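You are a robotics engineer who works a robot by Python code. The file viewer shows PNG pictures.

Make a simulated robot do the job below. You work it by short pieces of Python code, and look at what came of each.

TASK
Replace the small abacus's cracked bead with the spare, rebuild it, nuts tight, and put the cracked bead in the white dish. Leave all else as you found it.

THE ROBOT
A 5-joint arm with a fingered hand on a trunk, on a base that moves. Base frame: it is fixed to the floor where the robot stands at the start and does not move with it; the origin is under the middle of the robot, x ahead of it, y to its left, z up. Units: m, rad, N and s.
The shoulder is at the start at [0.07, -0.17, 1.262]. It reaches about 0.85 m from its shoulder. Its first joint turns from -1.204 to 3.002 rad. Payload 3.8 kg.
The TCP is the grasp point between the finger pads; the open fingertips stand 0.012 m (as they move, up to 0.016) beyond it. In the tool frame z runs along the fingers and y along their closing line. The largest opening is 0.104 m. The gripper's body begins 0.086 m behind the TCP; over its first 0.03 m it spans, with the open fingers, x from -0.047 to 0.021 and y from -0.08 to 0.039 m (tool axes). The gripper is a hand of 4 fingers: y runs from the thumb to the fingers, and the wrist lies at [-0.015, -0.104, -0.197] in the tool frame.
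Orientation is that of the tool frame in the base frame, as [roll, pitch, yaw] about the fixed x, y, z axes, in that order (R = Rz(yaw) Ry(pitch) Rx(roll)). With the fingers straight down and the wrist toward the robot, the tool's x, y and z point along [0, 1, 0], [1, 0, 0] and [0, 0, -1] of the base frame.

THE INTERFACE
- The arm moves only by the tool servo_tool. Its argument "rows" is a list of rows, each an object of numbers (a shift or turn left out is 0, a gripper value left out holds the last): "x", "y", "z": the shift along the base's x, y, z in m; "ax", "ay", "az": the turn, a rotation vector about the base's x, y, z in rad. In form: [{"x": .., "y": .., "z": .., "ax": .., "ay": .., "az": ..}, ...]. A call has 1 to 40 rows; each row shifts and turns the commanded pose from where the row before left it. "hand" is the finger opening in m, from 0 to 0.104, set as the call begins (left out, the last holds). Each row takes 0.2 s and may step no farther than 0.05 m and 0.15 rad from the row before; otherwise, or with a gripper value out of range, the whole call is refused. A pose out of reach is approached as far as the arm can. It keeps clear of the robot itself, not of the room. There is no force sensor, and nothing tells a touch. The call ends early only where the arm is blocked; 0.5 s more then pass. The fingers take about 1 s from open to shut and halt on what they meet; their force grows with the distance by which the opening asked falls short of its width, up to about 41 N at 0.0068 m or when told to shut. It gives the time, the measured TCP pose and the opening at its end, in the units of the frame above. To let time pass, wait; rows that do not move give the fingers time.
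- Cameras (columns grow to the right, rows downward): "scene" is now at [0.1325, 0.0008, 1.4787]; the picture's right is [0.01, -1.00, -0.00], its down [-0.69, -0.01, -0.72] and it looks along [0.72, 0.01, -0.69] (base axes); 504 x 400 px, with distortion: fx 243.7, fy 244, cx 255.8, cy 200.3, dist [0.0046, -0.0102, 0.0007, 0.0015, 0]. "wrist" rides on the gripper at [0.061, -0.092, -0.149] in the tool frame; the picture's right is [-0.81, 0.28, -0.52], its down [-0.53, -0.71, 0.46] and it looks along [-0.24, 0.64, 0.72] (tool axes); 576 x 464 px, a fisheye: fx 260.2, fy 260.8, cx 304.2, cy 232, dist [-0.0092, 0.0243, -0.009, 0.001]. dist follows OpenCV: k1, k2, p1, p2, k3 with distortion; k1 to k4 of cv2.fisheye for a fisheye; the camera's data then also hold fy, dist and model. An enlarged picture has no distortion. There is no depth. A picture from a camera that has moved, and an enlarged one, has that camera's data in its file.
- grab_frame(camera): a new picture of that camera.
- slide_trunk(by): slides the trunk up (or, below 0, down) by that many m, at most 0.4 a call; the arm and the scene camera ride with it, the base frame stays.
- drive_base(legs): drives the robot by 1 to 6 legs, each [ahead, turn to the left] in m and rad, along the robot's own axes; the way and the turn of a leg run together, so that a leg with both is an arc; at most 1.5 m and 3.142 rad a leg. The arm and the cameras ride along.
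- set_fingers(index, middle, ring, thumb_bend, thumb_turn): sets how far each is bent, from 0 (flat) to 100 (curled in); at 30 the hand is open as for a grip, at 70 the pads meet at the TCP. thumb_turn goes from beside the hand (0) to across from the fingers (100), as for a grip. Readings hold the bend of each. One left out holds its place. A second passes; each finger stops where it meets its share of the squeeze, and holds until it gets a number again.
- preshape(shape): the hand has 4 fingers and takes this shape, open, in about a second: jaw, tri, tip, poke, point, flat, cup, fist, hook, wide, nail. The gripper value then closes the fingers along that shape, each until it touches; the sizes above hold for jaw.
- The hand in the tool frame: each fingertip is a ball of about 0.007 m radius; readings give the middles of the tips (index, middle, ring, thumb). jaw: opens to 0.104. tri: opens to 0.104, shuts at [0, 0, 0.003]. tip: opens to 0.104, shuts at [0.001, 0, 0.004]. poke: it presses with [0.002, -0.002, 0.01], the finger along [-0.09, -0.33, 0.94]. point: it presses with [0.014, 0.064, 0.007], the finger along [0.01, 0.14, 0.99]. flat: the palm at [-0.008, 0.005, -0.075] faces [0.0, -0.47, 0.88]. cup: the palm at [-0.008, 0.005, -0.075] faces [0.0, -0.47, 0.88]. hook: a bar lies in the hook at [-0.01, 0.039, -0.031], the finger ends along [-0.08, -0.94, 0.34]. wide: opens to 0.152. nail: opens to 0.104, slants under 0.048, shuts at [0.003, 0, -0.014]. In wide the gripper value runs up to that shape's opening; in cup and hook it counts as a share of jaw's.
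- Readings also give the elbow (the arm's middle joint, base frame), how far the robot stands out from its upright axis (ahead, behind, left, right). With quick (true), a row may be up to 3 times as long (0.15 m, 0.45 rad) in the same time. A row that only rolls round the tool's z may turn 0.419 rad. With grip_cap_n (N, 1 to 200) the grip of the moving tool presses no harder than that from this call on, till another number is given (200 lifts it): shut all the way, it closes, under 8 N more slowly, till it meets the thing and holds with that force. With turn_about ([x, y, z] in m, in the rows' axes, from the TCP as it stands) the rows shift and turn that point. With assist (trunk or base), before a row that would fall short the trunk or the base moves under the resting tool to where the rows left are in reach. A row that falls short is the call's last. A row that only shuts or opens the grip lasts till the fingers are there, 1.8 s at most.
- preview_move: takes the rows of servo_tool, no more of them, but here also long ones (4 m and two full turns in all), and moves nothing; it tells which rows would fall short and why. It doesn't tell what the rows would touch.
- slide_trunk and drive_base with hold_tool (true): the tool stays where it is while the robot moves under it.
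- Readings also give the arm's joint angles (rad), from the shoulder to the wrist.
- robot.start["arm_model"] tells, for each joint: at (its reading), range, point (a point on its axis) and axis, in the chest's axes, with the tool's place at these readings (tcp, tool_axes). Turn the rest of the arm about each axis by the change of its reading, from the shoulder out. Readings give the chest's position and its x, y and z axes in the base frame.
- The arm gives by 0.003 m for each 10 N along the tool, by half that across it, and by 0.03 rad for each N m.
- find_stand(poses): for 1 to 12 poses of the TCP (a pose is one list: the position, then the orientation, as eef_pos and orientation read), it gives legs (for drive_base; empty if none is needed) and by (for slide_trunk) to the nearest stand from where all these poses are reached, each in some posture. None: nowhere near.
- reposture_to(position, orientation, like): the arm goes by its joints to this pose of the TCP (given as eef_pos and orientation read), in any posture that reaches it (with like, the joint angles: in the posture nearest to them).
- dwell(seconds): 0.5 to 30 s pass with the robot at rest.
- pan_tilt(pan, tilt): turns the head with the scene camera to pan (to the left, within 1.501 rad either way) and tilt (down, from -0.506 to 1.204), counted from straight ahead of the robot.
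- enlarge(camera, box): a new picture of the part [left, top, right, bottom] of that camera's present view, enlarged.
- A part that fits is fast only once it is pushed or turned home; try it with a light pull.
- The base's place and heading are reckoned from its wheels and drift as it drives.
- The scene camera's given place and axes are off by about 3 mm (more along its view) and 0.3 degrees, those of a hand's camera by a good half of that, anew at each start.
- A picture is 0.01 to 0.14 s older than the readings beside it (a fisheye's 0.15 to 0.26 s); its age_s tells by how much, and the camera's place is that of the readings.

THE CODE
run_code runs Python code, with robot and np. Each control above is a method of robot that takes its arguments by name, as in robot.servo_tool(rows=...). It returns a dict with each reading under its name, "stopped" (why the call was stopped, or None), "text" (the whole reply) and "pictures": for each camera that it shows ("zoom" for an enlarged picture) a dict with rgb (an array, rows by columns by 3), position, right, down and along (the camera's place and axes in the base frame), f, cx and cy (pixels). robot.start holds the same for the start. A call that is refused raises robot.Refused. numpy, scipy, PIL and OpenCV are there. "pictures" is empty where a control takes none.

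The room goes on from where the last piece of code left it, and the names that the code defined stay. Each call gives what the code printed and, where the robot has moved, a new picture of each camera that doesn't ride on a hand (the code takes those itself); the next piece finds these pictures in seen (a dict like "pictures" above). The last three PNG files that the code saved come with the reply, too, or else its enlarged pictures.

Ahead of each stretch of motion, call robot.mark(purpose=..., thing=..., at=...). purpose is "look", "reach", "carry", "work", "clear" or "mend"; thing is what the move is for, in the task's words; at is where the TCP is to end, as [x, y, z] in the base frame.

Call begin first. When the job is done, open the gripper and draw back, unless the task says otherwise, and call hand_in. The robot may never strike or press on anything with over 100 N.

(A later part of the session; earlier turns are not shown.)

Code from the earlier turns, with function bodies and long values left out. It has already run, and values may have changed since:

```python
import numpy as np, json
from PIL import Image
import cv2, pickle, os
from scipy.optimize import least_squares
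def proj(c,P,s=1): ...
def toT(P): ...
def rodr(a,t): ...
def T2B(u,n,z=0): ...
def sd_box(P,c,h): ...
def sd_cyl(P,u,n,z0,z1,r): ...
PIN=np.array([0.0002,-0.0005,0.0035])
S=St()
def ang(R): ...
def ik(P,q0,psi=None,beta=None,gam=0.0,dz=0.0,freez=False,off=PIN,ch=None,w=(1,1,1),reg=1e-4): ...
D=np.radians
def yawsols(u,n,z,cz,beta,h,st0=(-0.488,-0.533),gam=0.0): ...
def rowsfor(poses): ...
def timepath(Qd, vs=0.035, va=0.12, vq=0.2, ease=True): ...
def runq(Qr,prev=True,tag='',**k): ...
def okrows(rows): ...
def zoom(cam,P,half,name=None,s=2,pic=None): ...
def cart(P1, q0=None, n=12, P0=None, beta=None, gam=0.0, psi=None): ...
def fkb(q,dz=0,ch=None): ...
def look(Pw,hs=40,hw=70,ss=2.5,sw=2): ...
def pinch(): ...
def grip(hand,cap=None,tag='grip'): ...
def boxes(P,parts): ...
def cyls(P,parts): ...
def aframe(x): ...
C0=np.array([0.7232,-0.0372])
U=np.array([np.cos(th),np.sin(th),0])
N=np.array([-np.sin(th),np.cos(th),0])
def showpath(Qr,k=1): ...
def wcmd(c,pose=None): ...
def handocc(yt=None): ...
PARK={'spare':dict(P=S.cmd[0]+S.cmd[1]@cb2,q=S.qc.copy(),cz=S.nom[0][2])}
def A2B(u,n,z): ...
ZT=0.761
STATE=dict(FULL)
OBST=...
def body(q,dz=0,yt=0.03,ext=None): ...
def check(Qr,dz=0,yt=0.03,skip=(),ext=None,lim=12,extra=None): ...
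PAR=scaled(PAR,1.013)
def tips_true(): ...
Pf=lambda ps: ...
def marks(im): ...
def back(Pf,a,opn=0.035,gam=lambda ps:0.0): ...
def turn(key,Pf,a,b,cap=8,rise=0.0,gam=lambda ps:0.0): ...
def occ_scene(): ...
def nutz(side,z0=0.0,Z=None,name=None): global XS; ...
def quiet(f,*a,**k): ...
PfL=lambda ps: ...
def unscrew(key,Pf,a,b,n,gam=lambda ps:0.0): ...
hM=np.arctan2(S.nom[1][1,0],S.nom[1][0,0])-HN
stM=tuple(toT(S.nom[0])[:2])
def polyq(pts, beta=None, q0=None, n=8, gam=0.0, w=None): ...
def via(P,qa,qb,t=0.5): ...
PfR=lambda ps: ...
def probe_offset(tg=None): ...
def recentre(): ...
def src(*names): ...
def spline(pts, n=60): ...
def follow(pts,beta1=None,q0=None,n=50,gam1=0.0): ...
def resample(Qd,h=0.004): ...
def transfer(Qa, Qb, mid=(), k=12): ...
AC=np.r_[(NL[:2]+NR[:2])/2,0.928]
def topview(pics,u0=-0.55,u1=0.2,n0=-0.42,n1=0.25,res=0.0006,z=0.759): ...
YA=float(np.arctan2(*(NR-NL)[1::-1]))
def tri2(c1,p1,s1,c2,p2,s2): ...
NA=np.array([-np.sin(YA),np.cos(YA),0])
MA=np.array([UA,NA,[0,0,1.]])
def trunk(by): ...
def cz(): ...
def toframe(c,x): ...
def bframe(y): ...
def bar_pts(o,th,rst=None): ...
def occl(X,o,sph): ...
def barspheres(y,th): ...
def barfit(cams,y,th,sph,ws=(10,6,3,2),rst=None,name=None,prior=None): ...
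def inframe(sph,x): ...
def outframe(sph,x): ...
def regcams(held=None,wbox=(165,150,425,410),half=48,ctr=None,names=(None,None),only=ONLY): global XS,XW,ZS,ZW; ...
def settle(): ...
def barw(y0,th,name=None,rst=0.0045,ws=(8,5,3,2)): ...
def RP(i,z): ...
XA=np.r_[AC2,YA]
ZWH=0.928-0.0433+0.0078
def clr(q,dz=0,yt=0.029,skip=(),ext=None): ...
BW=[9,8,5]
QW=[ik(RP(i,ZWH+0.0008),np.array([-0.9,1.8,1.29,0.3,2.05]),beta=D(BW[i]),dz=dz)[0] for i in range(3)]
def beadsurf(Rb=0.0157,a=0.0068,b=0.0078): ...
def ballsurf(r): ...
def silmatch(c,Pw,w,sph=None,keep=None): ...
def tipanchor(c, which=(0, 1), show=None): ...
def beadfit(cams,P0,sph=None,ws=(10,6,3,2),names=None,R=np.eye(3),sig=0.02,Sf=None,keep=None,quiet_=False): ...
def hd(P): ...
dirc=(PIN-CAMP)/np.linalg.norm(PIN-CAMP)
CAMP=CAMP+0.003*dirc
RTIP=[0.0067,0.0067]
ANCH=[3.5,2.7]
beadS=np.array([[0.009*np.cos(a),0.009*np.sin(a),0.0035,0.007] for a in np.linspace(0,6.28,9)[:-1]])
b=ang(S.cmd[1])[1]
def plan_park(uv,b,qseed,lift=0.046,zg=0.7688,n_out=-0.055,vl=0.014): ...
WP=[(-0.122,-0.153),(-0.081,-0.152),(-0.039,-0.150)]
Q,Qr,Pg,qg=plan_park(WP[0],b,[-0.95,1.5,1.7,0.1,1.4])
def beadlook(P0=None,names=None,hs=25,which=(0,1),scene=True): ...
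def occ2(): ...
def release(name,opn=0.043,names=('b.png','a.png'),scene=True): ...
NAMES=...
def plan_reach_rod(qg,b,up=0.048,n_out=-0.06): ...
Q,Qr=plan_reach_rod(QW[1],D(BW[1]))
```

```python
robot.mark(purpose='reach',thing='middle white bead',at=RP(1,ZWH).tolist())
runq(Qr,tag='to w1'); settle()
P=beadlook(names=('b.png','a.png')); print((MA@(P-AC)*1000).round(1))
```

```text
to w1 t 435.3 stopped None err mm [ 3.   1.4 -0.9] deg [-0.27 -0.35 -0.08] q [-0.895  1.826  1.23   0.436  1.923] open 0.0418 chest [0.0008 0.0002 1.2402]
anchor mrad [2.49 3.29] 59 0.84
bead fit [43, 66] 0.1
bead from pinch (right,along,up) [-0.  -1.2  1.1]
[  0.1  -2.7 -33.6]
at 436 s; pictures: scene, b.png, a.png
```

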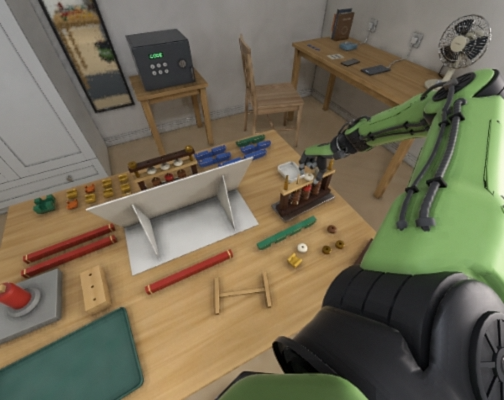

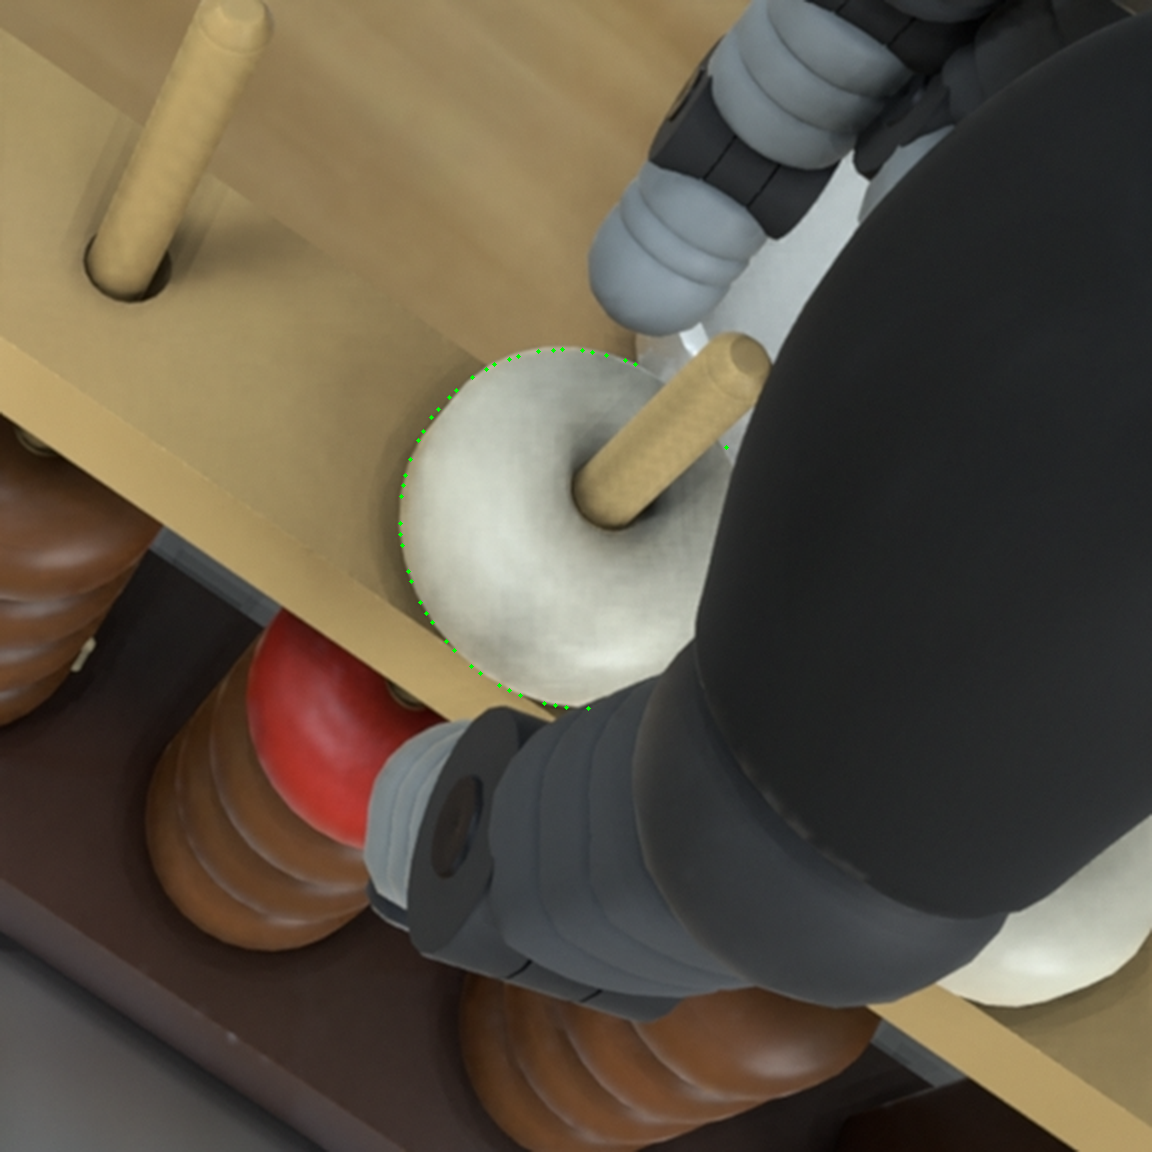

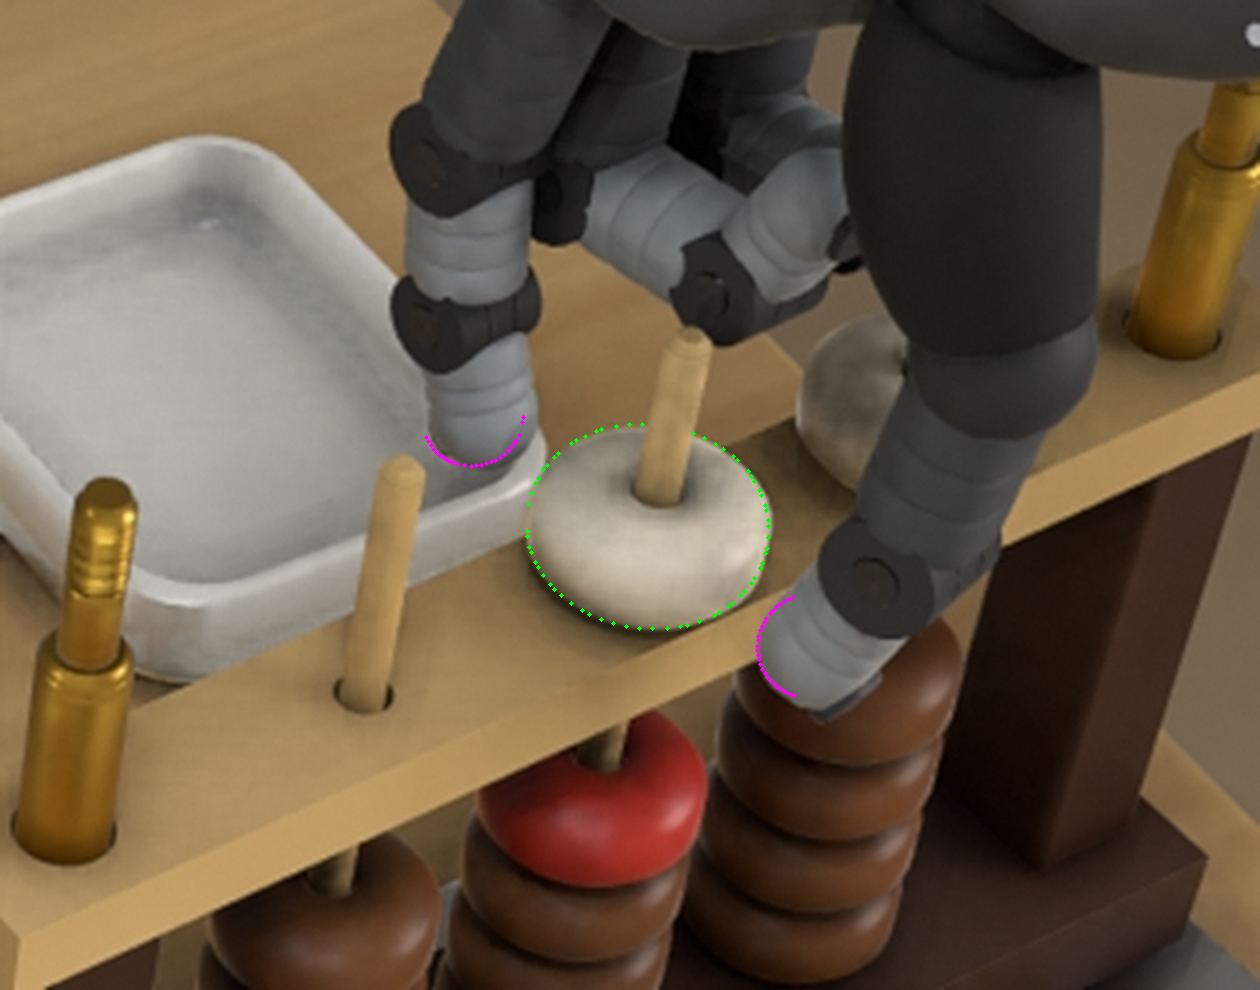

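```python
def tipanchor(c,which=(0,1),show=None):
    T=S.cmd[0]+tips_true()@S.cmd[1].T; Rt=S.cmd[1]; dirs=[Rt@np.array([0,-0.55,0.83]),Rt@np.array([0,0.8,0.6])]
    c=dict(c); d=np.array(ANCH)*c['f']/1000; cx,cy=c['cx'],c['cy']; sp=-0.5; sg=(1,-1)
    for w in (6,4,2.5,2):
        c['cx'],c['cy']=cx+d[0],cy+d[1]; A=[];b=[];pp=[]
        for k in which:
            Tk=T[k]+sg[k]*sp*1e-3*Rt[:,1]
            a=(proj(c,Tk+0.002*dirs[k])-proj(c,Tk))[0]; a/=np.linalg.norm(a); Pw=Tk+ballsurf(RTIP[k]); g=(proj(c,Tk+sg[k]*1e-3*Rt[:,1])-proj(c,Tk))[0]
            i,m,n=silmatch(c,Pw,w,keep=lambda n:n@a>0.1); A+=list(np.c_[n,n@g]); b+=list(((m-proj(c,Pw[i]))*n).sum(1)); pp+=list(Pw[i])
        A,b=np.array(A),np.array(b); s_=least_squares(lambda e:np.r_[A@e-b,(sp+e[2]+0.5)*1.0],[0,0,0],loss='soft_l1',f_scale=0.5); d=d+s_.x[:2]; sp+=s_.x[2]
    c['cx'],c['cy']=cx+d[0],cy+d[1]; c['tippts']=np.array(pp); print('anchor mrad',(d/c['f']*1000).round(2),'spacing',round(sp,2),len(b),round(float(np.median(np.abs(s_.fun))),2)); return c
P=beadlook()
grip(0.0,5); b=ang(S.cmd[1])[1]
Q,Qr,Pg,qg=plan_park(WP[1],b,[-0.98,1.5,1.58,0.24,1.38],zg=0.7692)
check(Q[::2],yt=0.02,extra=beadS,skip=('white1','rod1','mid')); check([qg],yt=0.029)
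```

```text
anchor mrad [3.49 3.63] spacing -1.08 58 0.45
bead fit [41, 64] 0.1
bead from pinch (right,along,up) [-0.1 -0.7  0.8]
grip t 437.1 stopped None err mm [ 0.8  1.6 -0.1] deg [-0.24 -0.14  0.06] q [-0.894  1.824  1.23   0.44   1.918] open 0.0234 chest [0.0009 0.0003 1.2402]
[[0.0005, 0.0203, 0.0042], [-0.0003, -0.0218, 0.0032]] [59.0, 95.0, 97.0, 61.0, 100.0]
clearance {'rod2': (5.6, 0), 'table': (0.3, 132), 'p_nutL': (-1.0, 132), 'p_w0': (10.0, 125)} of 133
clearance {'ob0': (10.8, 0), 'table': (0.7, 0), 'p_nutL': (-8.0, 0)} of 1
at 437 s; pictures: scene, 1068_zoom.png, 1070_zoom.png
```

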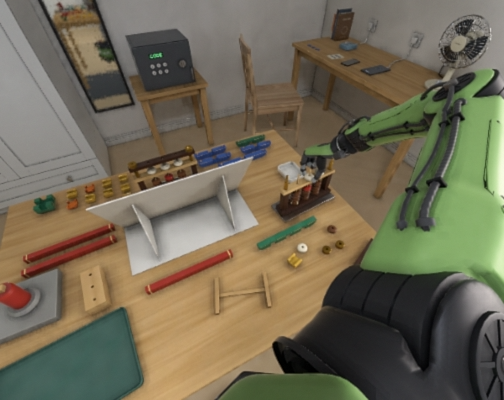

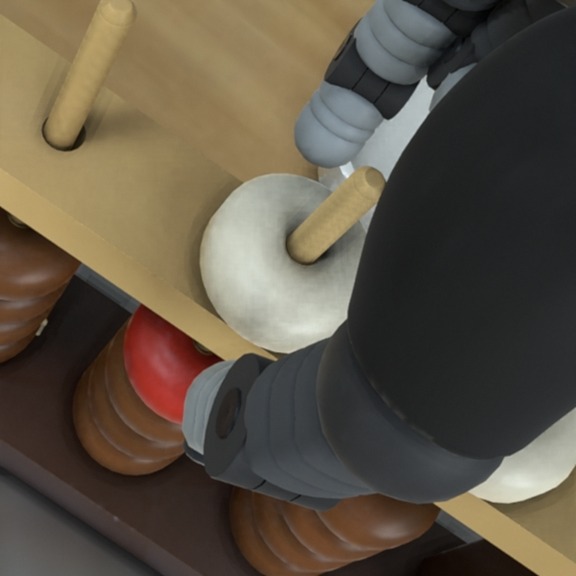

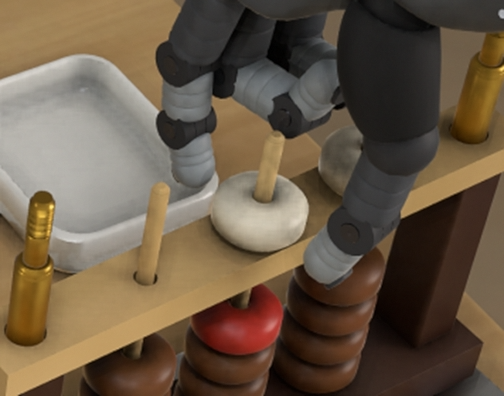

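```python
def world_sd(Pw,skip=()):
    t,R=aframe(XA); Y=(Pw-t)@R; o={}
    for k,(c_,h_) in boxes(PAR,STATE).items(): o[k]=sd_box(Y,c_,h_)
    for k,(u,z0,z1,r_) in cyls(PAR,STATE).items(): o[k]=sd_cyl(Y,u,0,z0,z1,r_)
    for s in (-1,1): o[f'pin{s}']=sd_cyl(Y,s*0.0925,0,-0.012,0.0145,0.004)
    Tt=np.c_[(Pw[:,:2]-C0)@np.array([U[:2],N[:2]]).T,Pw[:,2]]
    for i,(k,c_,h_) in enumerate(OBST): o[f'ob{i}']=sd_box(Tt,np.array(c_),np.array(h_))
    o['table']=sd_box(Tt,np.array([-0.42,0.07,ZT-0.02]),np.array([0.56,0.43,0.02]))
    for k,v in PARK.items():
        if 'yaw' in v: Rb=rodr(np.array([0,0,1.]),v['yaw']); o['p_'+k]=sd_box((Pw-v['P'])@Rb,np.zeros(3),np.array([0.1097,0.0128,0.0063]))
        elif k.startswith('nut'): o['p_'+k]=sd_cyl(Pw,v['P'][0],v['P'][1],ZT,ZT+0.012,0.0132)
        else: o['p_'+k]=sd_cyl(Pw,v['P'][0],v['P'][1],ZT,ZT+0.0156,0.0157)
    return {k:v for k,v in o.items() if k not in skip}
def spot(u,n,b,c_=None,yt=0.029,qs=None):
    c_=cz() if c_ is None else c_; out=[]
    for p,q in yawsols(u,n,0.769,c_,b,hM,stM):
        q,_,e=ik(T2B(u,n,0.769),q,beta=b,dz=c_-cz())
        if e>1e-3 or q[0]<-1.09: continue
        B=np.r_[body(q,c_-cz(),yt),[[*T2B(u,n,0.769),0.0157]]]; o={k:float((v-B[:,3]).min()*1000) for k,v in world_sd(B[:,:3],('table',)).items()}
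        k=min(o,key=o.get); out.append((round(o[k],1),k,p,q))
    return out
PARK['mid']={'P':T2B(-0.19,-0.262,0.7665),'yaw':YA}
for n in (-0.135,-0.145,-0.16,-0.18,-0.2,-0.21):
    for u in (-0.24,-0.225,-0.115,-0.1,-0.085,-0.075,-0.06,-0.045,-0.035,0.035,0.05):
        r_=[(a,k,p) for a,k,p,q in spot(u,n,b) if a>4]
        if r_: print(u,n,r_)
del PARK['mid']
```

```text
0.05 -0.135 [(11.1, 'p_spare', -4)]
-0.24 -0.145 [(6.1, 'ob0', -30)]
-0.075 -0.145 [(8.6, 'ob0', -36)]
-0.06 -0.145 [(9.6, 'p_nutL', -40)]
-0.045 -0.145 [(4.7, 'p_nutL', -44)]
-0.035 -0.145 [(4.9, 'p_nutL', -46)]
0.05 -0.145 [(9.8, 'p_spare', 2)]
-0.24 -0.16 [(7.9, 'ob4', -28)]
-0.225 -0.16 [(9.3, 'ob1', -32)]
-0.085 -0.16 [(6.1, 'p_w0', -42)]
-0.075 -0.16 [(9.2, 'p_nutL', -44)]
0.05 -0.16 [(12.3, 'p_spare', 8)]
-0.24 -0.18 [(10.0, 'ob4', -24)]
0.05 -0.18 [(8.8, 'p_spare', 16)]
-0.24 -0.2 [(9.0, 'p_mid', -18)]
-0.225 -0.2 [(4.7, 'ob1', -16)]
0.05 -0.2 [(10.4, 'p_spare', 22)]
0.035 -0.21 [(7.0, 'p_top', 30)]
at 437 s; pictures: none, as the robot has not moved
```

```python
for bb in (48,8):
  print('beta',bb)
  for n in (-0.07,-0.10,-0.13,-0.16,-0.19,-0.22,-0.25,-0.28,-0.30):
    print(n,{u:[(p,round(a)) for a,k,p,q in spot(u,n,D(bb),1.24,yt=0.027) if a>3] for u in (-0.45,-0.4,-0.35,-0.28,-0.24,-0.2,-0.16,-0.12,-0.08,0.05,0.08,0.10) if spot(u,n,D(bb),1.24,yt=0.027) and max(a for a,k,p,q in spot(u,n,D(bb),1.24,yt=0.027))>3})
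```

```text
beta 48
-0.07 {0.08: [(-52, 3)], 0.1: [(-56, 6)]}
-0.1 {0.05: [(-40, 6)], 0.08: [(-46, 31)], 0.1: [(-50, 33)]}
-0.13 {0.05: [(-36, 4)], 0.08: [(-40, 31)], 0.1: [(-44, 49)]}
-0.16 {0.05: [(-30, 12)], 0.08: [(-36, 29)], 0.1: [(-40, 29)]}
-0.19 {0.05: [(-28, 14)], 0.08: [(-32, 9)], 0.1: [(-38, 6)]}
-0.22 {}
-0.25 {-0.24: [(-2, 12)], -0.2: [(2, 3)], -0.16: [(4, 6)], -0.12: [(2, 6)]}
-0.28 {-0.24: [(4, 21)], -0.2: [(8, 30)], -0.16: [(8, 12)]}
-0.3 {-0.35: [(-22, 6)], 0.1: [(-32, 11)]}
beta 8
-0.07 {}
-0.1 {}
-0.13 {0.05: [(-8, 13)], 0.08: [(-18, 40)], 0.1: [(-42, 48), (-32, 50)]}
-0.16 {-0.24: [(-28, 9)], -0.08: [(-42, 11)], 0.05: [(8, 12)], 0.08: [(-2, 39)], 0.1: [(-8, 39)]}
-0.19 {-0.24: [(-22, 12)], -0.12: [(-52, 5)], 0.05: [(18, 9)], 0.08: [(10, 12)], 0.1: [(2, 16)]}
-0.22 {-0.24: [(-8, 14)], -0.12: [(-86, 14)], 0.1: [(10, 5)]}
-0.25 {-0.24: [(26, 8)], -0.12: [(-94, 28)]}
-0.28 {-0.12: [(-98, 6)]}
-0.3 {}
at 437 s; pictures: none, as the robot has not moved
```

```python
WP=[WP[0],(-0.078,-0.155),(-0.24,-0.162)]
sp=spot(*WP[1],b); print([(a,k,p,q.round(2)) for a,k,p,q in sp])
qs=max(sp,key=lambda s_:s_[0])[3]
Pg=T2B(*WP[1],0.7692); qg,_,e=ik(Pg,qs,beta=b)
for kw in (dict(beta=b),dict(beta=b+D(6)),dict(beta=b+D(12)),dict(psi=ang(fkb(qg)[1])[0]),dict(psi=ang(fkb(qg)[1])[0]+D(10))):
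    Qb=cart(Pg+[0,0,0.024],q0=qg,**kw); print(kw); showpath(Qb,6)
```

```text
[(11.3, 'p_w0', -40, array([-0.94,  1.36,  1.98, -0.82,  2.15])), (-8.0, 'p_nutL', 28, array([-1.  ,  1.51,  1.55,  0.33,  1.32]))]
ik error 0.010098908414580407 0.75
ik error 0.019078673706237344 0.8333333333333333
ik error 0.027856508772746594 0.9166666666666666
ik error 0.036434619213470965 1.0
{'beta': np.float64(0.13962634271798494)}
[-0.078 -0.155  0.769] [-39.   8.  -0.] [-0.94  1.37  1.98 -0.82  2.15]
[-0.078 -0.155  0.781] [-44.   8.  -0.] [-1.04  1.52  2.03 -0.9   2.39]
[-0.078 -0.155  0.793] [-50.   8.  -2.] [-1.12  1.65  2.09 -1.03  2.63]
[-0.078 -0.155  0.793] [-50.   8.  -2.] [-1.12  1.65  2.09 -1.03  2.63]
ik error 0.005437406598065513 1.0
{'beta': np.float64(0.24434609783764472)}
[-0.078 -0.155  0.769] [-39.   8.  -0.] [-0.94  1.37  1.98 -0.82  2.15]
[-0.078 -0.155  0.781] [-49.  11.  -0.] [-1.    1.46  2.03 -0.92  2.42]
[-0.078 -0.155  0.793] [-59.  14.  -0.] [-1.13  1.64  2.09 -1.03  2.81]
[-0.078 -0.155  0.793] [-59.  14.  -0.] [-1.13  1.64  2.09 -1.03  2.81]
{'beta': np.float64(0.3490658529573045)}
[-0.078 -0.155  0.769] [-39.   8.  -0.] [-0.94  1.37  1.98 -0.82  2.15]
[-0.078 -0.155  0.781] [-54.  14.  -0.] [-0.96  1.38  2.04 -0.96  2.44]
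[-0.078 -0.155  0.793] [-67.  20.   0.] [-0.93  1.34  2.1  -1.1   2.62]
[-0.078 -0.155  0.793] [-67.  20.   0.] [-0.93  1.34  2.1  -1.1   2.62]
ik error 0.012799675909866162 0.6666666666666666
ik error 0.022722580108146574 0.75
ik error 0.03234149766919973 0.8333333333333333
ik error 0.041677378445473375 0.9166666666666666
ik error 0.05074827275282798 1.0
{'psi': np.float64(-0.00629197181095785)}
[-0.078 -0.155  0.769] [-39.   8.  -0.] [-0.94  1.37  1.98 -0.82  2.15]
[-0.078 -0.155  0.781] [-39.   5.  -0.] [-1.06  1.57  2.03 -0.88  2.35]
[-0.078 -0.155  0.793] [-39.   1.  -3.] [-1.11  1.65  2.08 -1.01  2.41]
[-0.078 -0.155  0.793] [-39.   1.  -3.] [-1.11  1.65  2.08 -1.01  2.41]
ik error 0.011022267552610475 0.6666666666666666
ik error 0.01908951372795366 0.75
ik error 0.026485476292806776 0.8333333333333333
ik error 0.033230836513050005 0.9166666666666666
ik error 0.03934599362300371 1.0
{'psi': np.float64(0.1682409533884751)}
[-0.078 -0.155  0.769] [-39.   8.  -0.] [-0.94  1.37  1.98 -0.82  2.15]
[-0.078 -0.155  0.781] [-34.   2.  -0.] [-1.07  1.59  2.03 -0.87  2.27]
[-0.078 -0.155  0.793] [-29.  -6.  -2.] [-1.12  1.7   2.08 -1.    2.24]
[-0.078 -0.155  0.793] [-29.  -6.  -2.] [-1.12  1.7   2.08 -1.    2.24]
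at 437 s; pictures: none, as the robot has not moved
```

```python
for n in (-0.138,-0.141,-0.144,-0.147):
    print(n,{u:[(a,k,p) for a,k,p,q in spot(u,n,b,yt=0.0265) if p>0] for u in (-0.086,-0.082,-0.078,-0.044,-0.04,-0.036)})
print({k:toT(v['P']).round(4) for k,v in PARK.items()})
# measure the parked nuts, the spare and the green piece in the command frame
Z=zoom('scene',T2B(-0.05,-0.15,0.77),40); Z['cx']+=3.0*Z['f']/1000; Z['cy']+=3.4*Z['f']/1000
im,f=topview([Z],-0.16,0.06,-0.25,-0.05,res=0.0002,z=0.773)
for k in ('nutL','nutR','spare','w0'):
    t=toT(PARK[k]['P']); cv2.circle(im,f(t[0],t[1]),int((0.0132 if k[0]=='n' else 0.0157)/0.0002),(0,255,255),1)
cv2.line(im,f(-0.16,-0.097),f(0,-0.097),(255,0,255),1)
Image.fromarray(im).save('t.png')
```

```text
-0.138 {-0.086: [(-3.2, 'ob0', 18)], -0.082: [(-3.1, 'ob0', 18)], -0.078: [(-3.1, 'ob0', 18)], -0.044: [(-3.3, 'ob0', 16)], -0.04: [(-3.4, 'ob0', 16)], -0.036: [(-3.4, 'ob0', 16)]}
-0.141 {-0.086: [(0.2, 'ob0', 20)], -0.082: [(0.2, 'ob0', 20)], -0.078: [(0.2, 'ob0', 20)], -0.044: [(-0.1, 'ob0', 18)], -0.04: [(-0.2, 'ob0', 18)], -0.036: [(-0.2, 'ob0', 18)]}
-0.144 {-0.086: [(3.6, 'ob0', 22)], -0.082: [(3.6, 'ob0', 22)], -0.078: [(3.0, 'p_nutL', 22)], -0.044: [(3.2, 'ob0', 20)], -0.04: [(3.1, 'ob0', 20)], -0.036: [(3.0, 'ob0', 18)]}
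-0.147 {-0.086: [(3.2, 'p_nutL', 24)], -0.082: [(1.5, 'p_nutL', 24)], -0.078: [(0.5, 'p_nutL', 24)], -0.044: [(6.5, 'ob0', 22)], -0.04: [(6.4, 'ob0', 20)], -0.036: [(6.3, 'ob0', 20)]}
{'spare': array([ 0.0088, -0.1455,  0.767 ]), 'nutL': array([-0.06  , -0.195 ,  0.7665]), 'nutR': array([-0.012 , -0.205 ,  0.7665]), 'top': array([-0.0097, -0.2869,  0.7665]), 'w0': array([-0.1221, -0.1541,  0.7703])}
at 437 s; pictures: t.png
```

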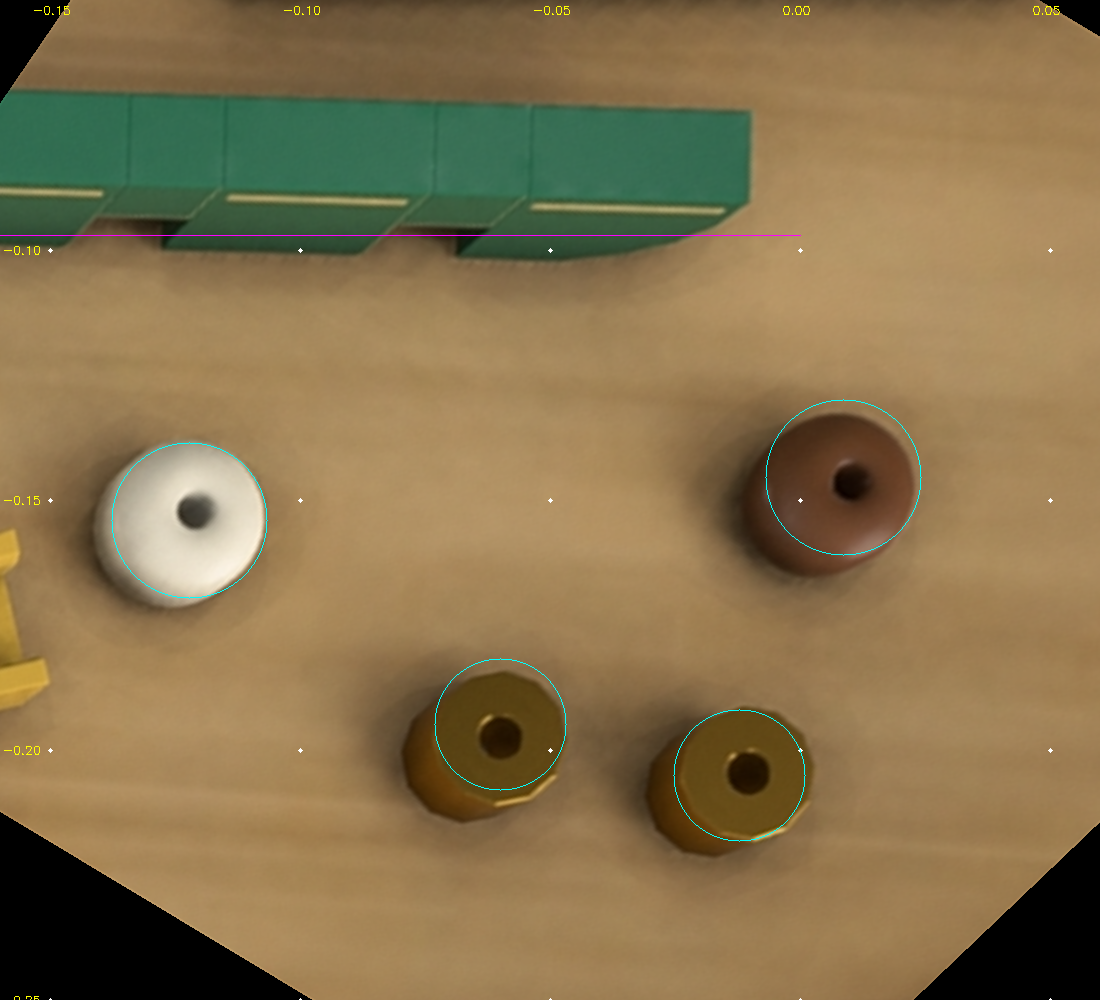

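```python
PARK['nutL']['P']=T2B(-0.060,-0.1975,0.7665); PARK['nutR']['P']=T2B(-0.0104,-0.2045,0.7665); PARK['spare']['P']=T2B(0.0083,-0.1477,0.769)
WP=[WP[0],(-0.083,-0.146),(-0.040,-0.148)]
Q,Qr,Pg,qg=plan_park(WP[1],b,[-0.98,1.5,1.58,0.24,1.38],zg=0.7692)
check(Q[::2],yt=0.02,extra=beadS,skip=('white1','rod1','mid')); check([qg],yt=0.027)
robot.mark(purpose='carry',thing='middle white bead',at=Pg.tolist())
runq(Qr,tag='park w1'); del STATE['w1']
release('w1',0.039)
Q,Qr=plan_reach_rod(QW[2],D(BW[2])); check(Q[::2],yt=0.027); print(okrows(rowsfor([fkb(q) for q in Qr]))[0])
```

```text
clearance {'rod2': (5.6, 0), 'ob0': (11.1, 136), 'table': (-0.1, 136), 'p_nutL': (10.1, 136), 'p_w0': (8.6, 134)} of 137
clearance {'ob0': (5.5, 0), 'table': (0.7, 0), 'p_nutL': (4.5, 0)} of 1
park w1 t 441.1 stopped None err mm [ 0.8  1.1 -0.2] deg [-0.2  -0.2   0.09] q [-0.976  1.497  1.599  0.222  1.377] open 0.0232 chest [0.0009 0.0003 1.24  ]
grip t 442.7 stopped None err mm [ 0.8  1.  -0.1] deg [-0.2  -0.2   0.09] q [-0.976  1.497  1.599  0.222  1.379] open 0.04 chest [0.0009 0.0003 1.24  ]
[[0.0001, 0.0269, 0.004], [0.0, -0.0279, 0.003]] [54.0, 93.0, 95.0, 56.0, 100.0]
anchor mrad [1.81 3.92] spacing -0.31 61 0.28
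bead fit [38, 72] 0.09
bead from pinch (right,along,up) [ 0.5 -0.7  0.1]
clearance {'mid': (9.9, 172), 'rod2': (2.8, 172), 'white2': (3.7, 168), 'pin1': (3.9, 172), 'ob0': (5.5, 0), 'table': (0.7, 0), 'p_nutL': (4.5, 0), 'p_w1': (3.1, 9)} of 173
True
at 443 s; pictures: scene, b.png, a.png
```

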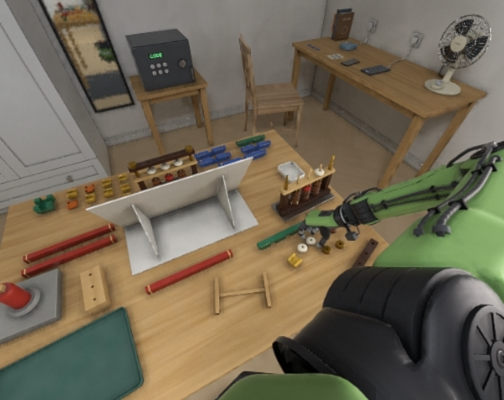

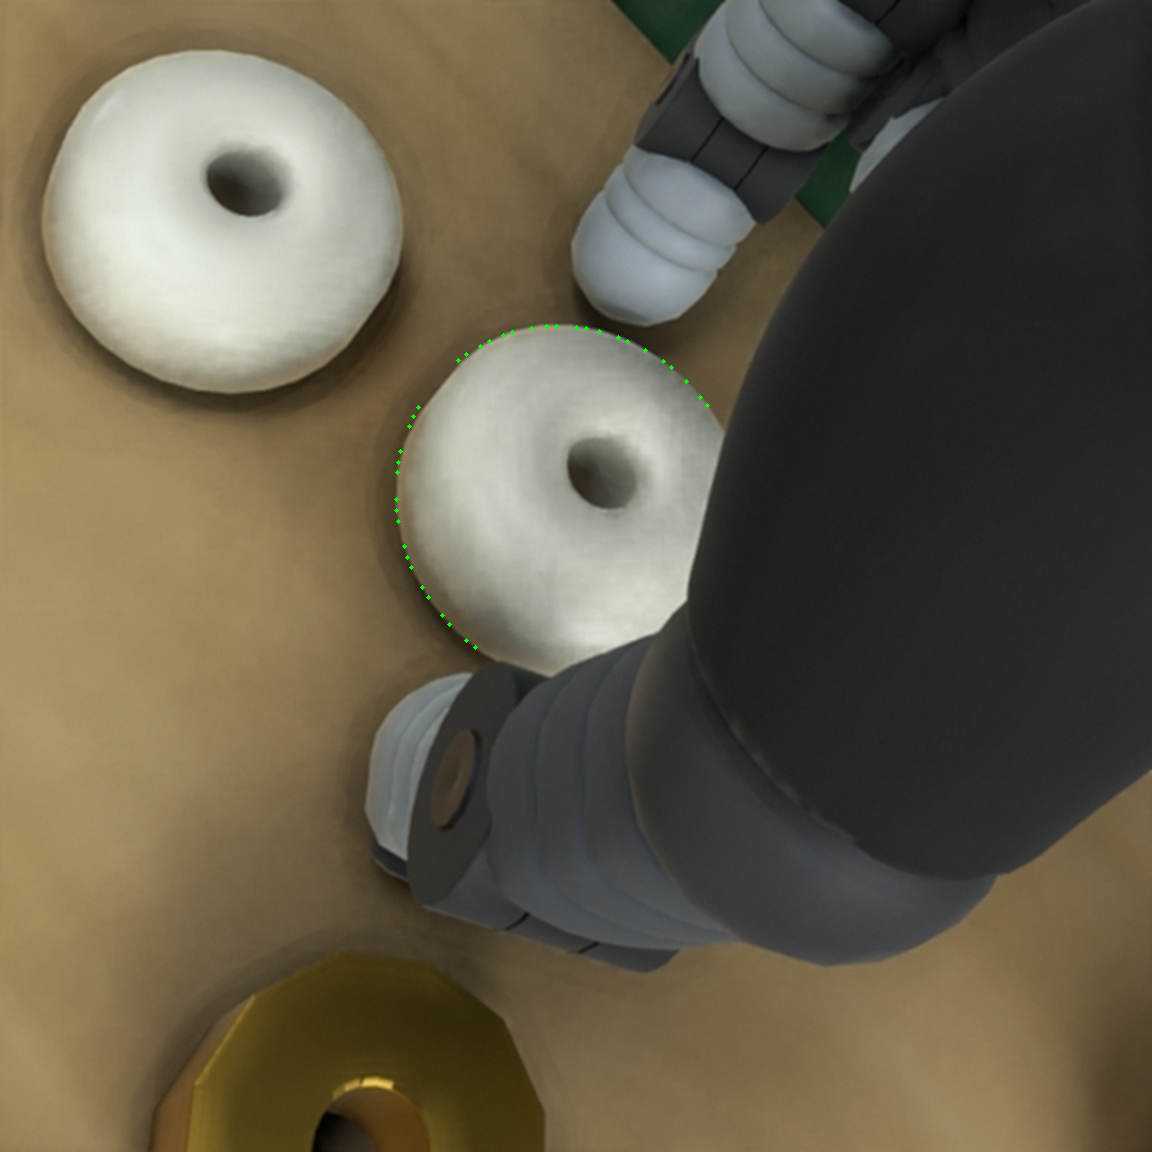

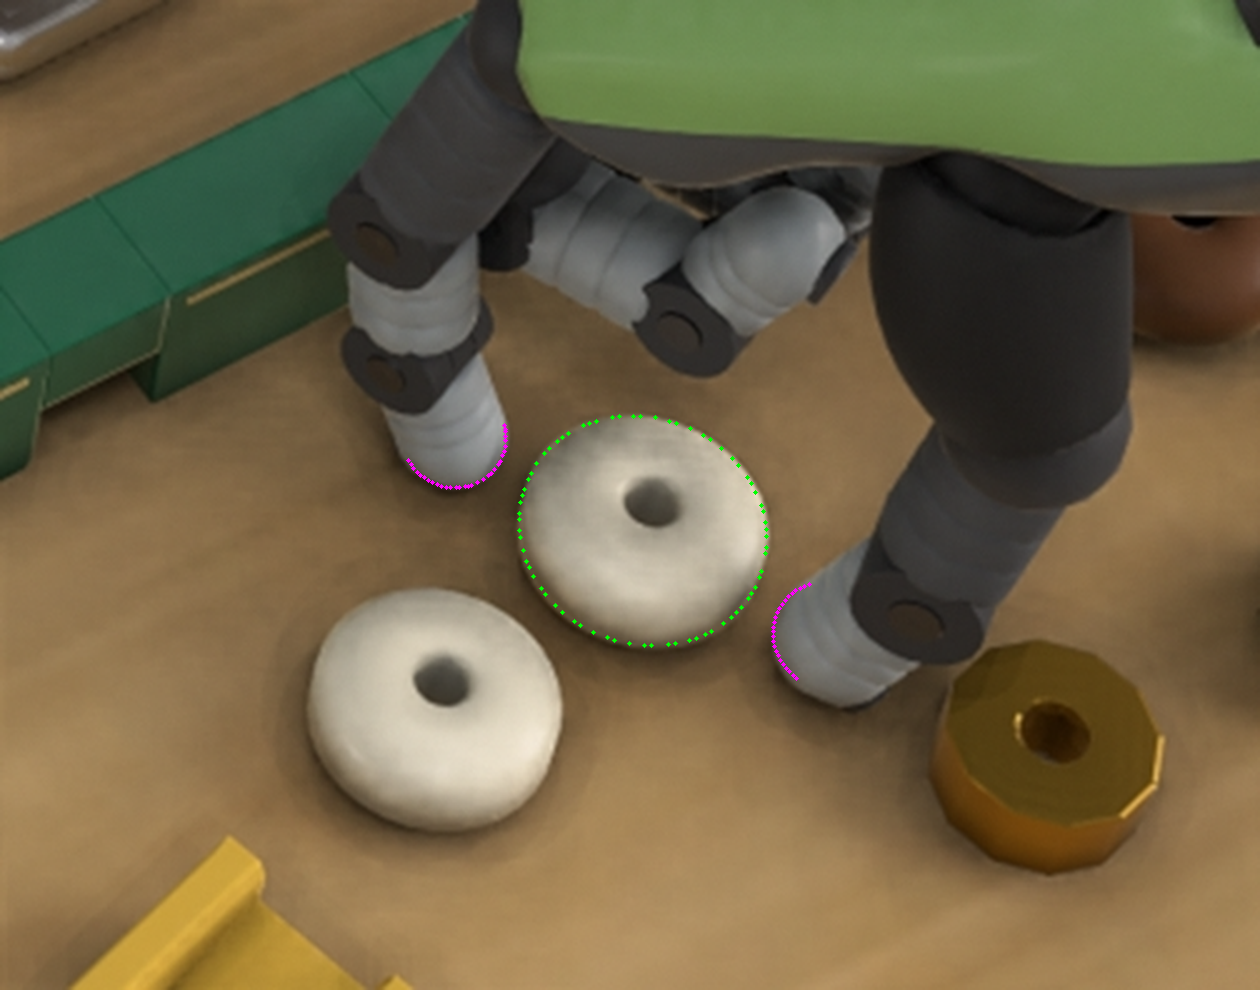

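```python
QW[2]=ik(RP(2,ZWH+0.0012)-0.0005*NA,QW[2],beta=D(BW[2]))[0]
Q,Qr=plan_reach_rod(QW[2],D(BW[2]))
robot.mark(purpose='reach',thing='right white bead',at=RP(2,ZWH).tolist())
runq(Qr,tag='to w2'); settle()
P=beadlook(names=('b.png','a.png')); print((MA@(P-AC)*1000).round(1))
```

```text
to w2 t 446.9 stopped None err mm [ 2.6 -0.4 -0.7] deg [ 0.05  0.09 -0.04] q [-0.923  1.813  1.131  0.435  1.967] open 0.0394 chest [ 0.0003 -0.001   1.2402]
anchor mrad [5.43 2.43] spacing -0.7 60 0.44
bead fit [32, 67] 0.12
bead from pinch (right,along,up) [-0.5  1.1 -1.3]
[ 44.8  -0.9 -35.6]
at 447 s; pictures: scene, b.png, a.png
```

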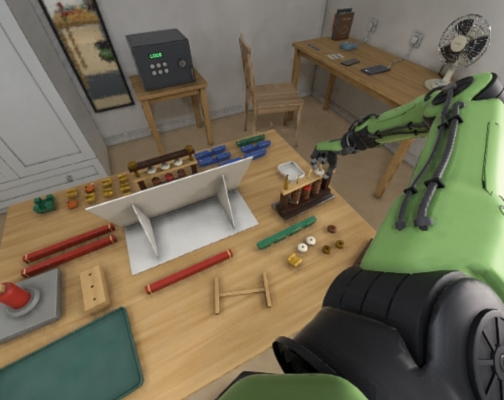

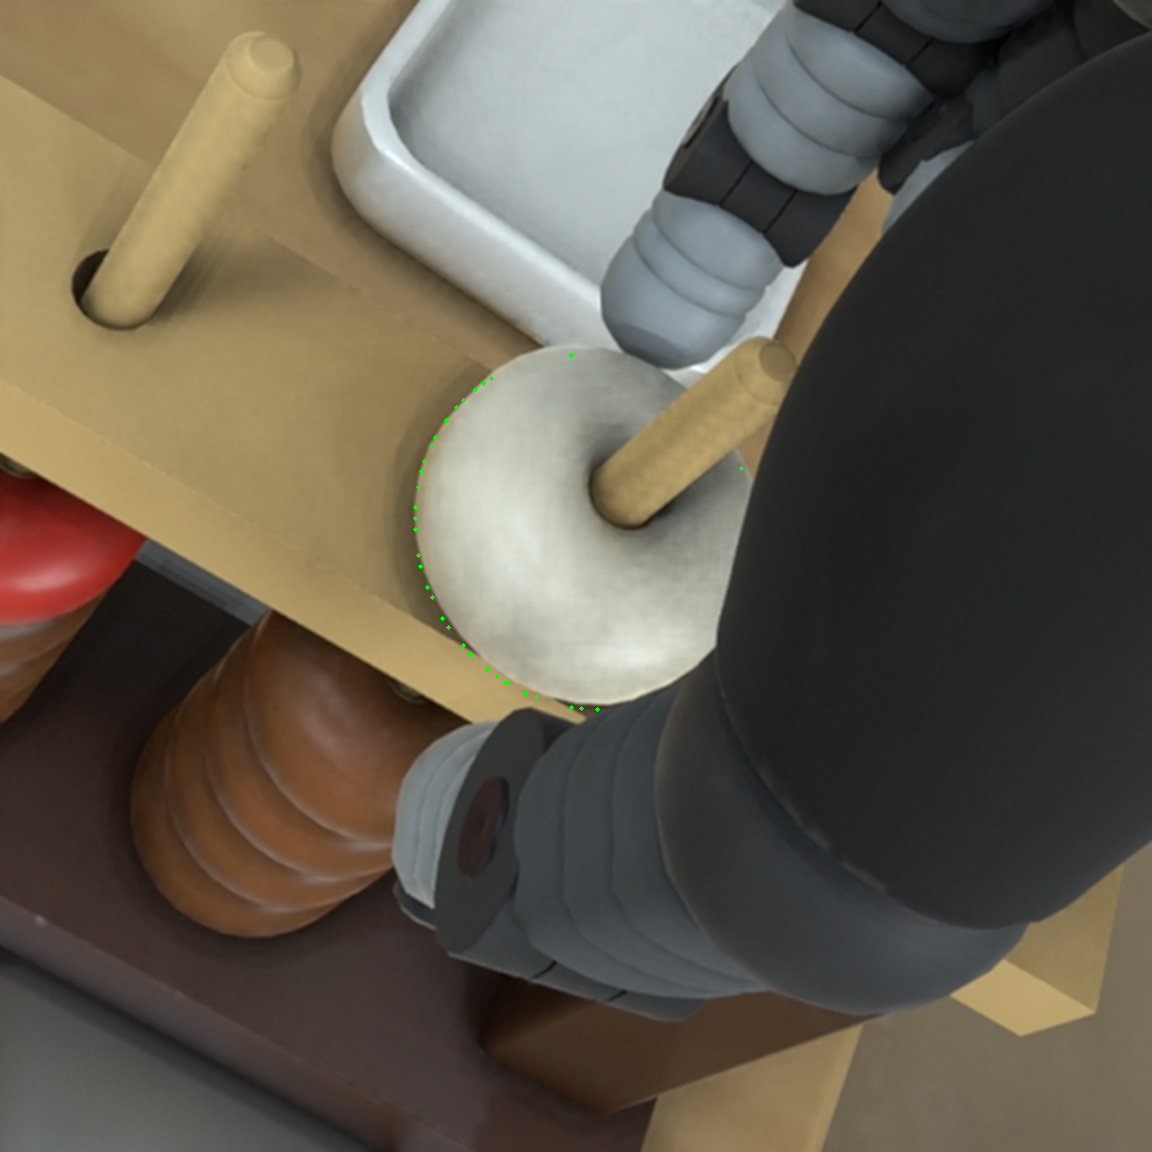

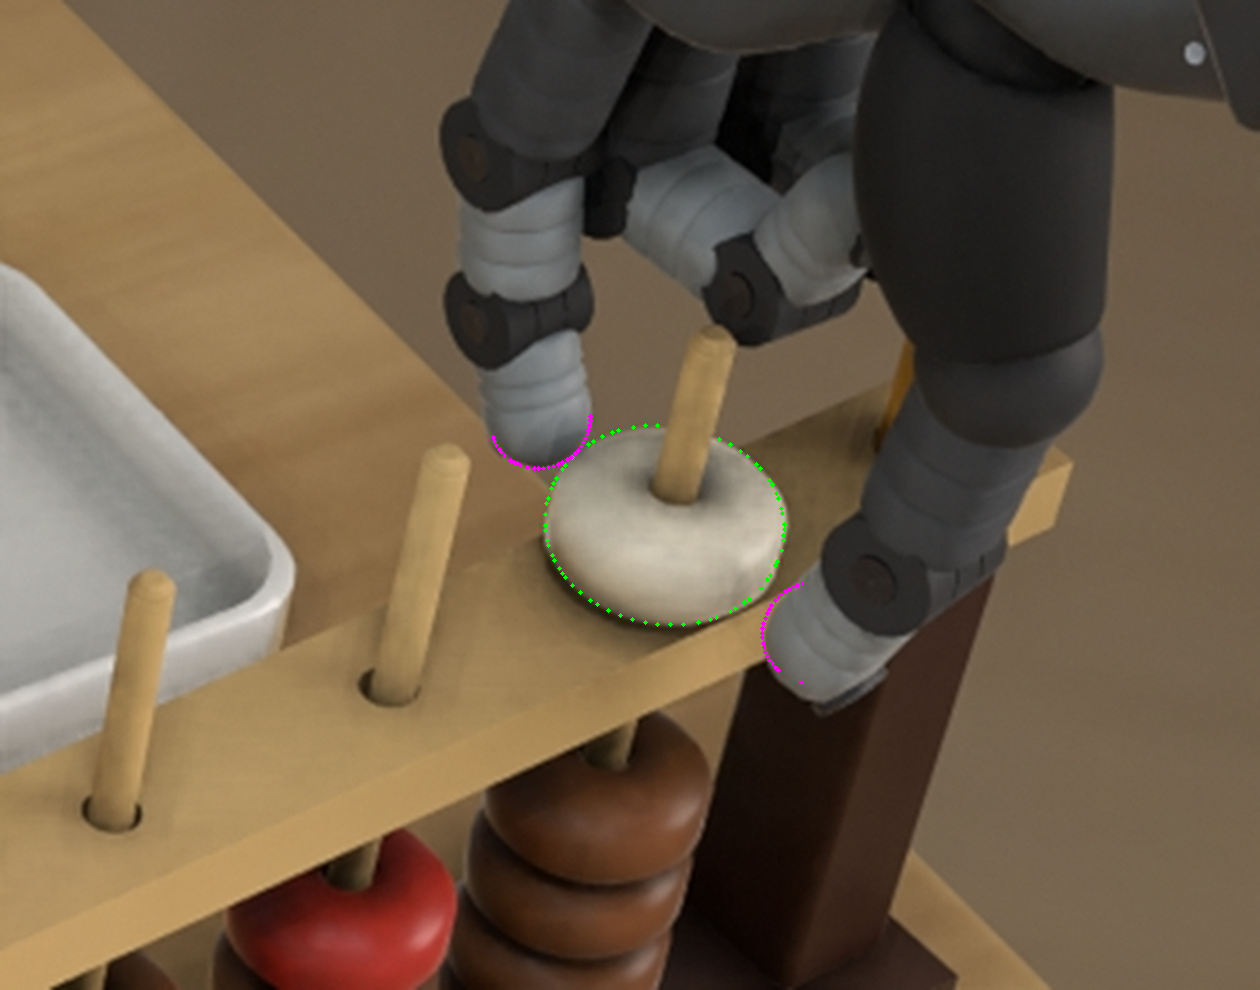

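```python
grip(0.0,5); b=ang(S.cmd[1])[1]
Q,Qr,Pg,qg=plan_park(WP[2],b,[-0.98,1.49,1.46,0.35,1.31],zg=0.7692)
check(Q[::2],yt=0.02,extra=beadS,skip=('white2','rod2','mid')); check([qg],yt=0.027)
cl=clr(qg,yt=0.027,skip=('table',)); assert min(cl.values())>3,cl
robot.mark(purpose='carry',thing='right white bead',at=Pg.tolist())
runq(Qr,tag='park w2'); del STATE['w2']
release('w2',0.039)
Z=zoom('scene',A2B(0,0,-0.04),36,'c.png',2.5)
```

```text
grip t 448.5 stopped None err mm [ 2.6 -0.1 -0.3] deg [-0.03  0.01  0.07] q [-0.922  1.813  1.131  0.435  1.965] open 0.0301 chest [ 0.0003 -0.001   1.2402]
[[0.0002, 0.021, 0.0036], [0.0006, -0.0207, 0.0031]] [59.0, 94.0, 97.0, 59.0, 100.0]
clearance {'pin1': (3.8, 0), 'table': (0.4, 129), 'p_w1': (10.8, 122)} of 130
clearance {'ob0': (9.0, 0), 'table': (0.7, 0), 'p_nutR': (11.0, 0)} of 1
park w2 t 452.5 stopped None err mm [ 0.5  1.4 -0.6] deg [-0.1  -0.16 -0.05] q [-0.983  1.497  1.459  0.361  1.293] open 0.0282 chest [-0.0002 -0.0006  1.2415]
grip t 454.0 stopped None err mm [ 0.5  1.3 -0.8] deg [-0.1  -0.16 -0.05] q [-0.983  1.497  1.459  0.361  1.292] open 0.0386 chest [-0.0001 -0.0006  1.2415]
[[-0.0001, 0.0257, 0.0039], [-0.0001, -0.0263, 0.0035]] [55.0, 93.0, 95.0, 55.0, 100.0]
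anchor mrad [2.3  3.67] spacing 0.33 62 0.31
bead fit [47, 70] 0.16
bead from pinch (right,along,up) [-0.3  0.5 -0.5]
at 454 s; pictures: scene, b.png, a.png, c.png
```

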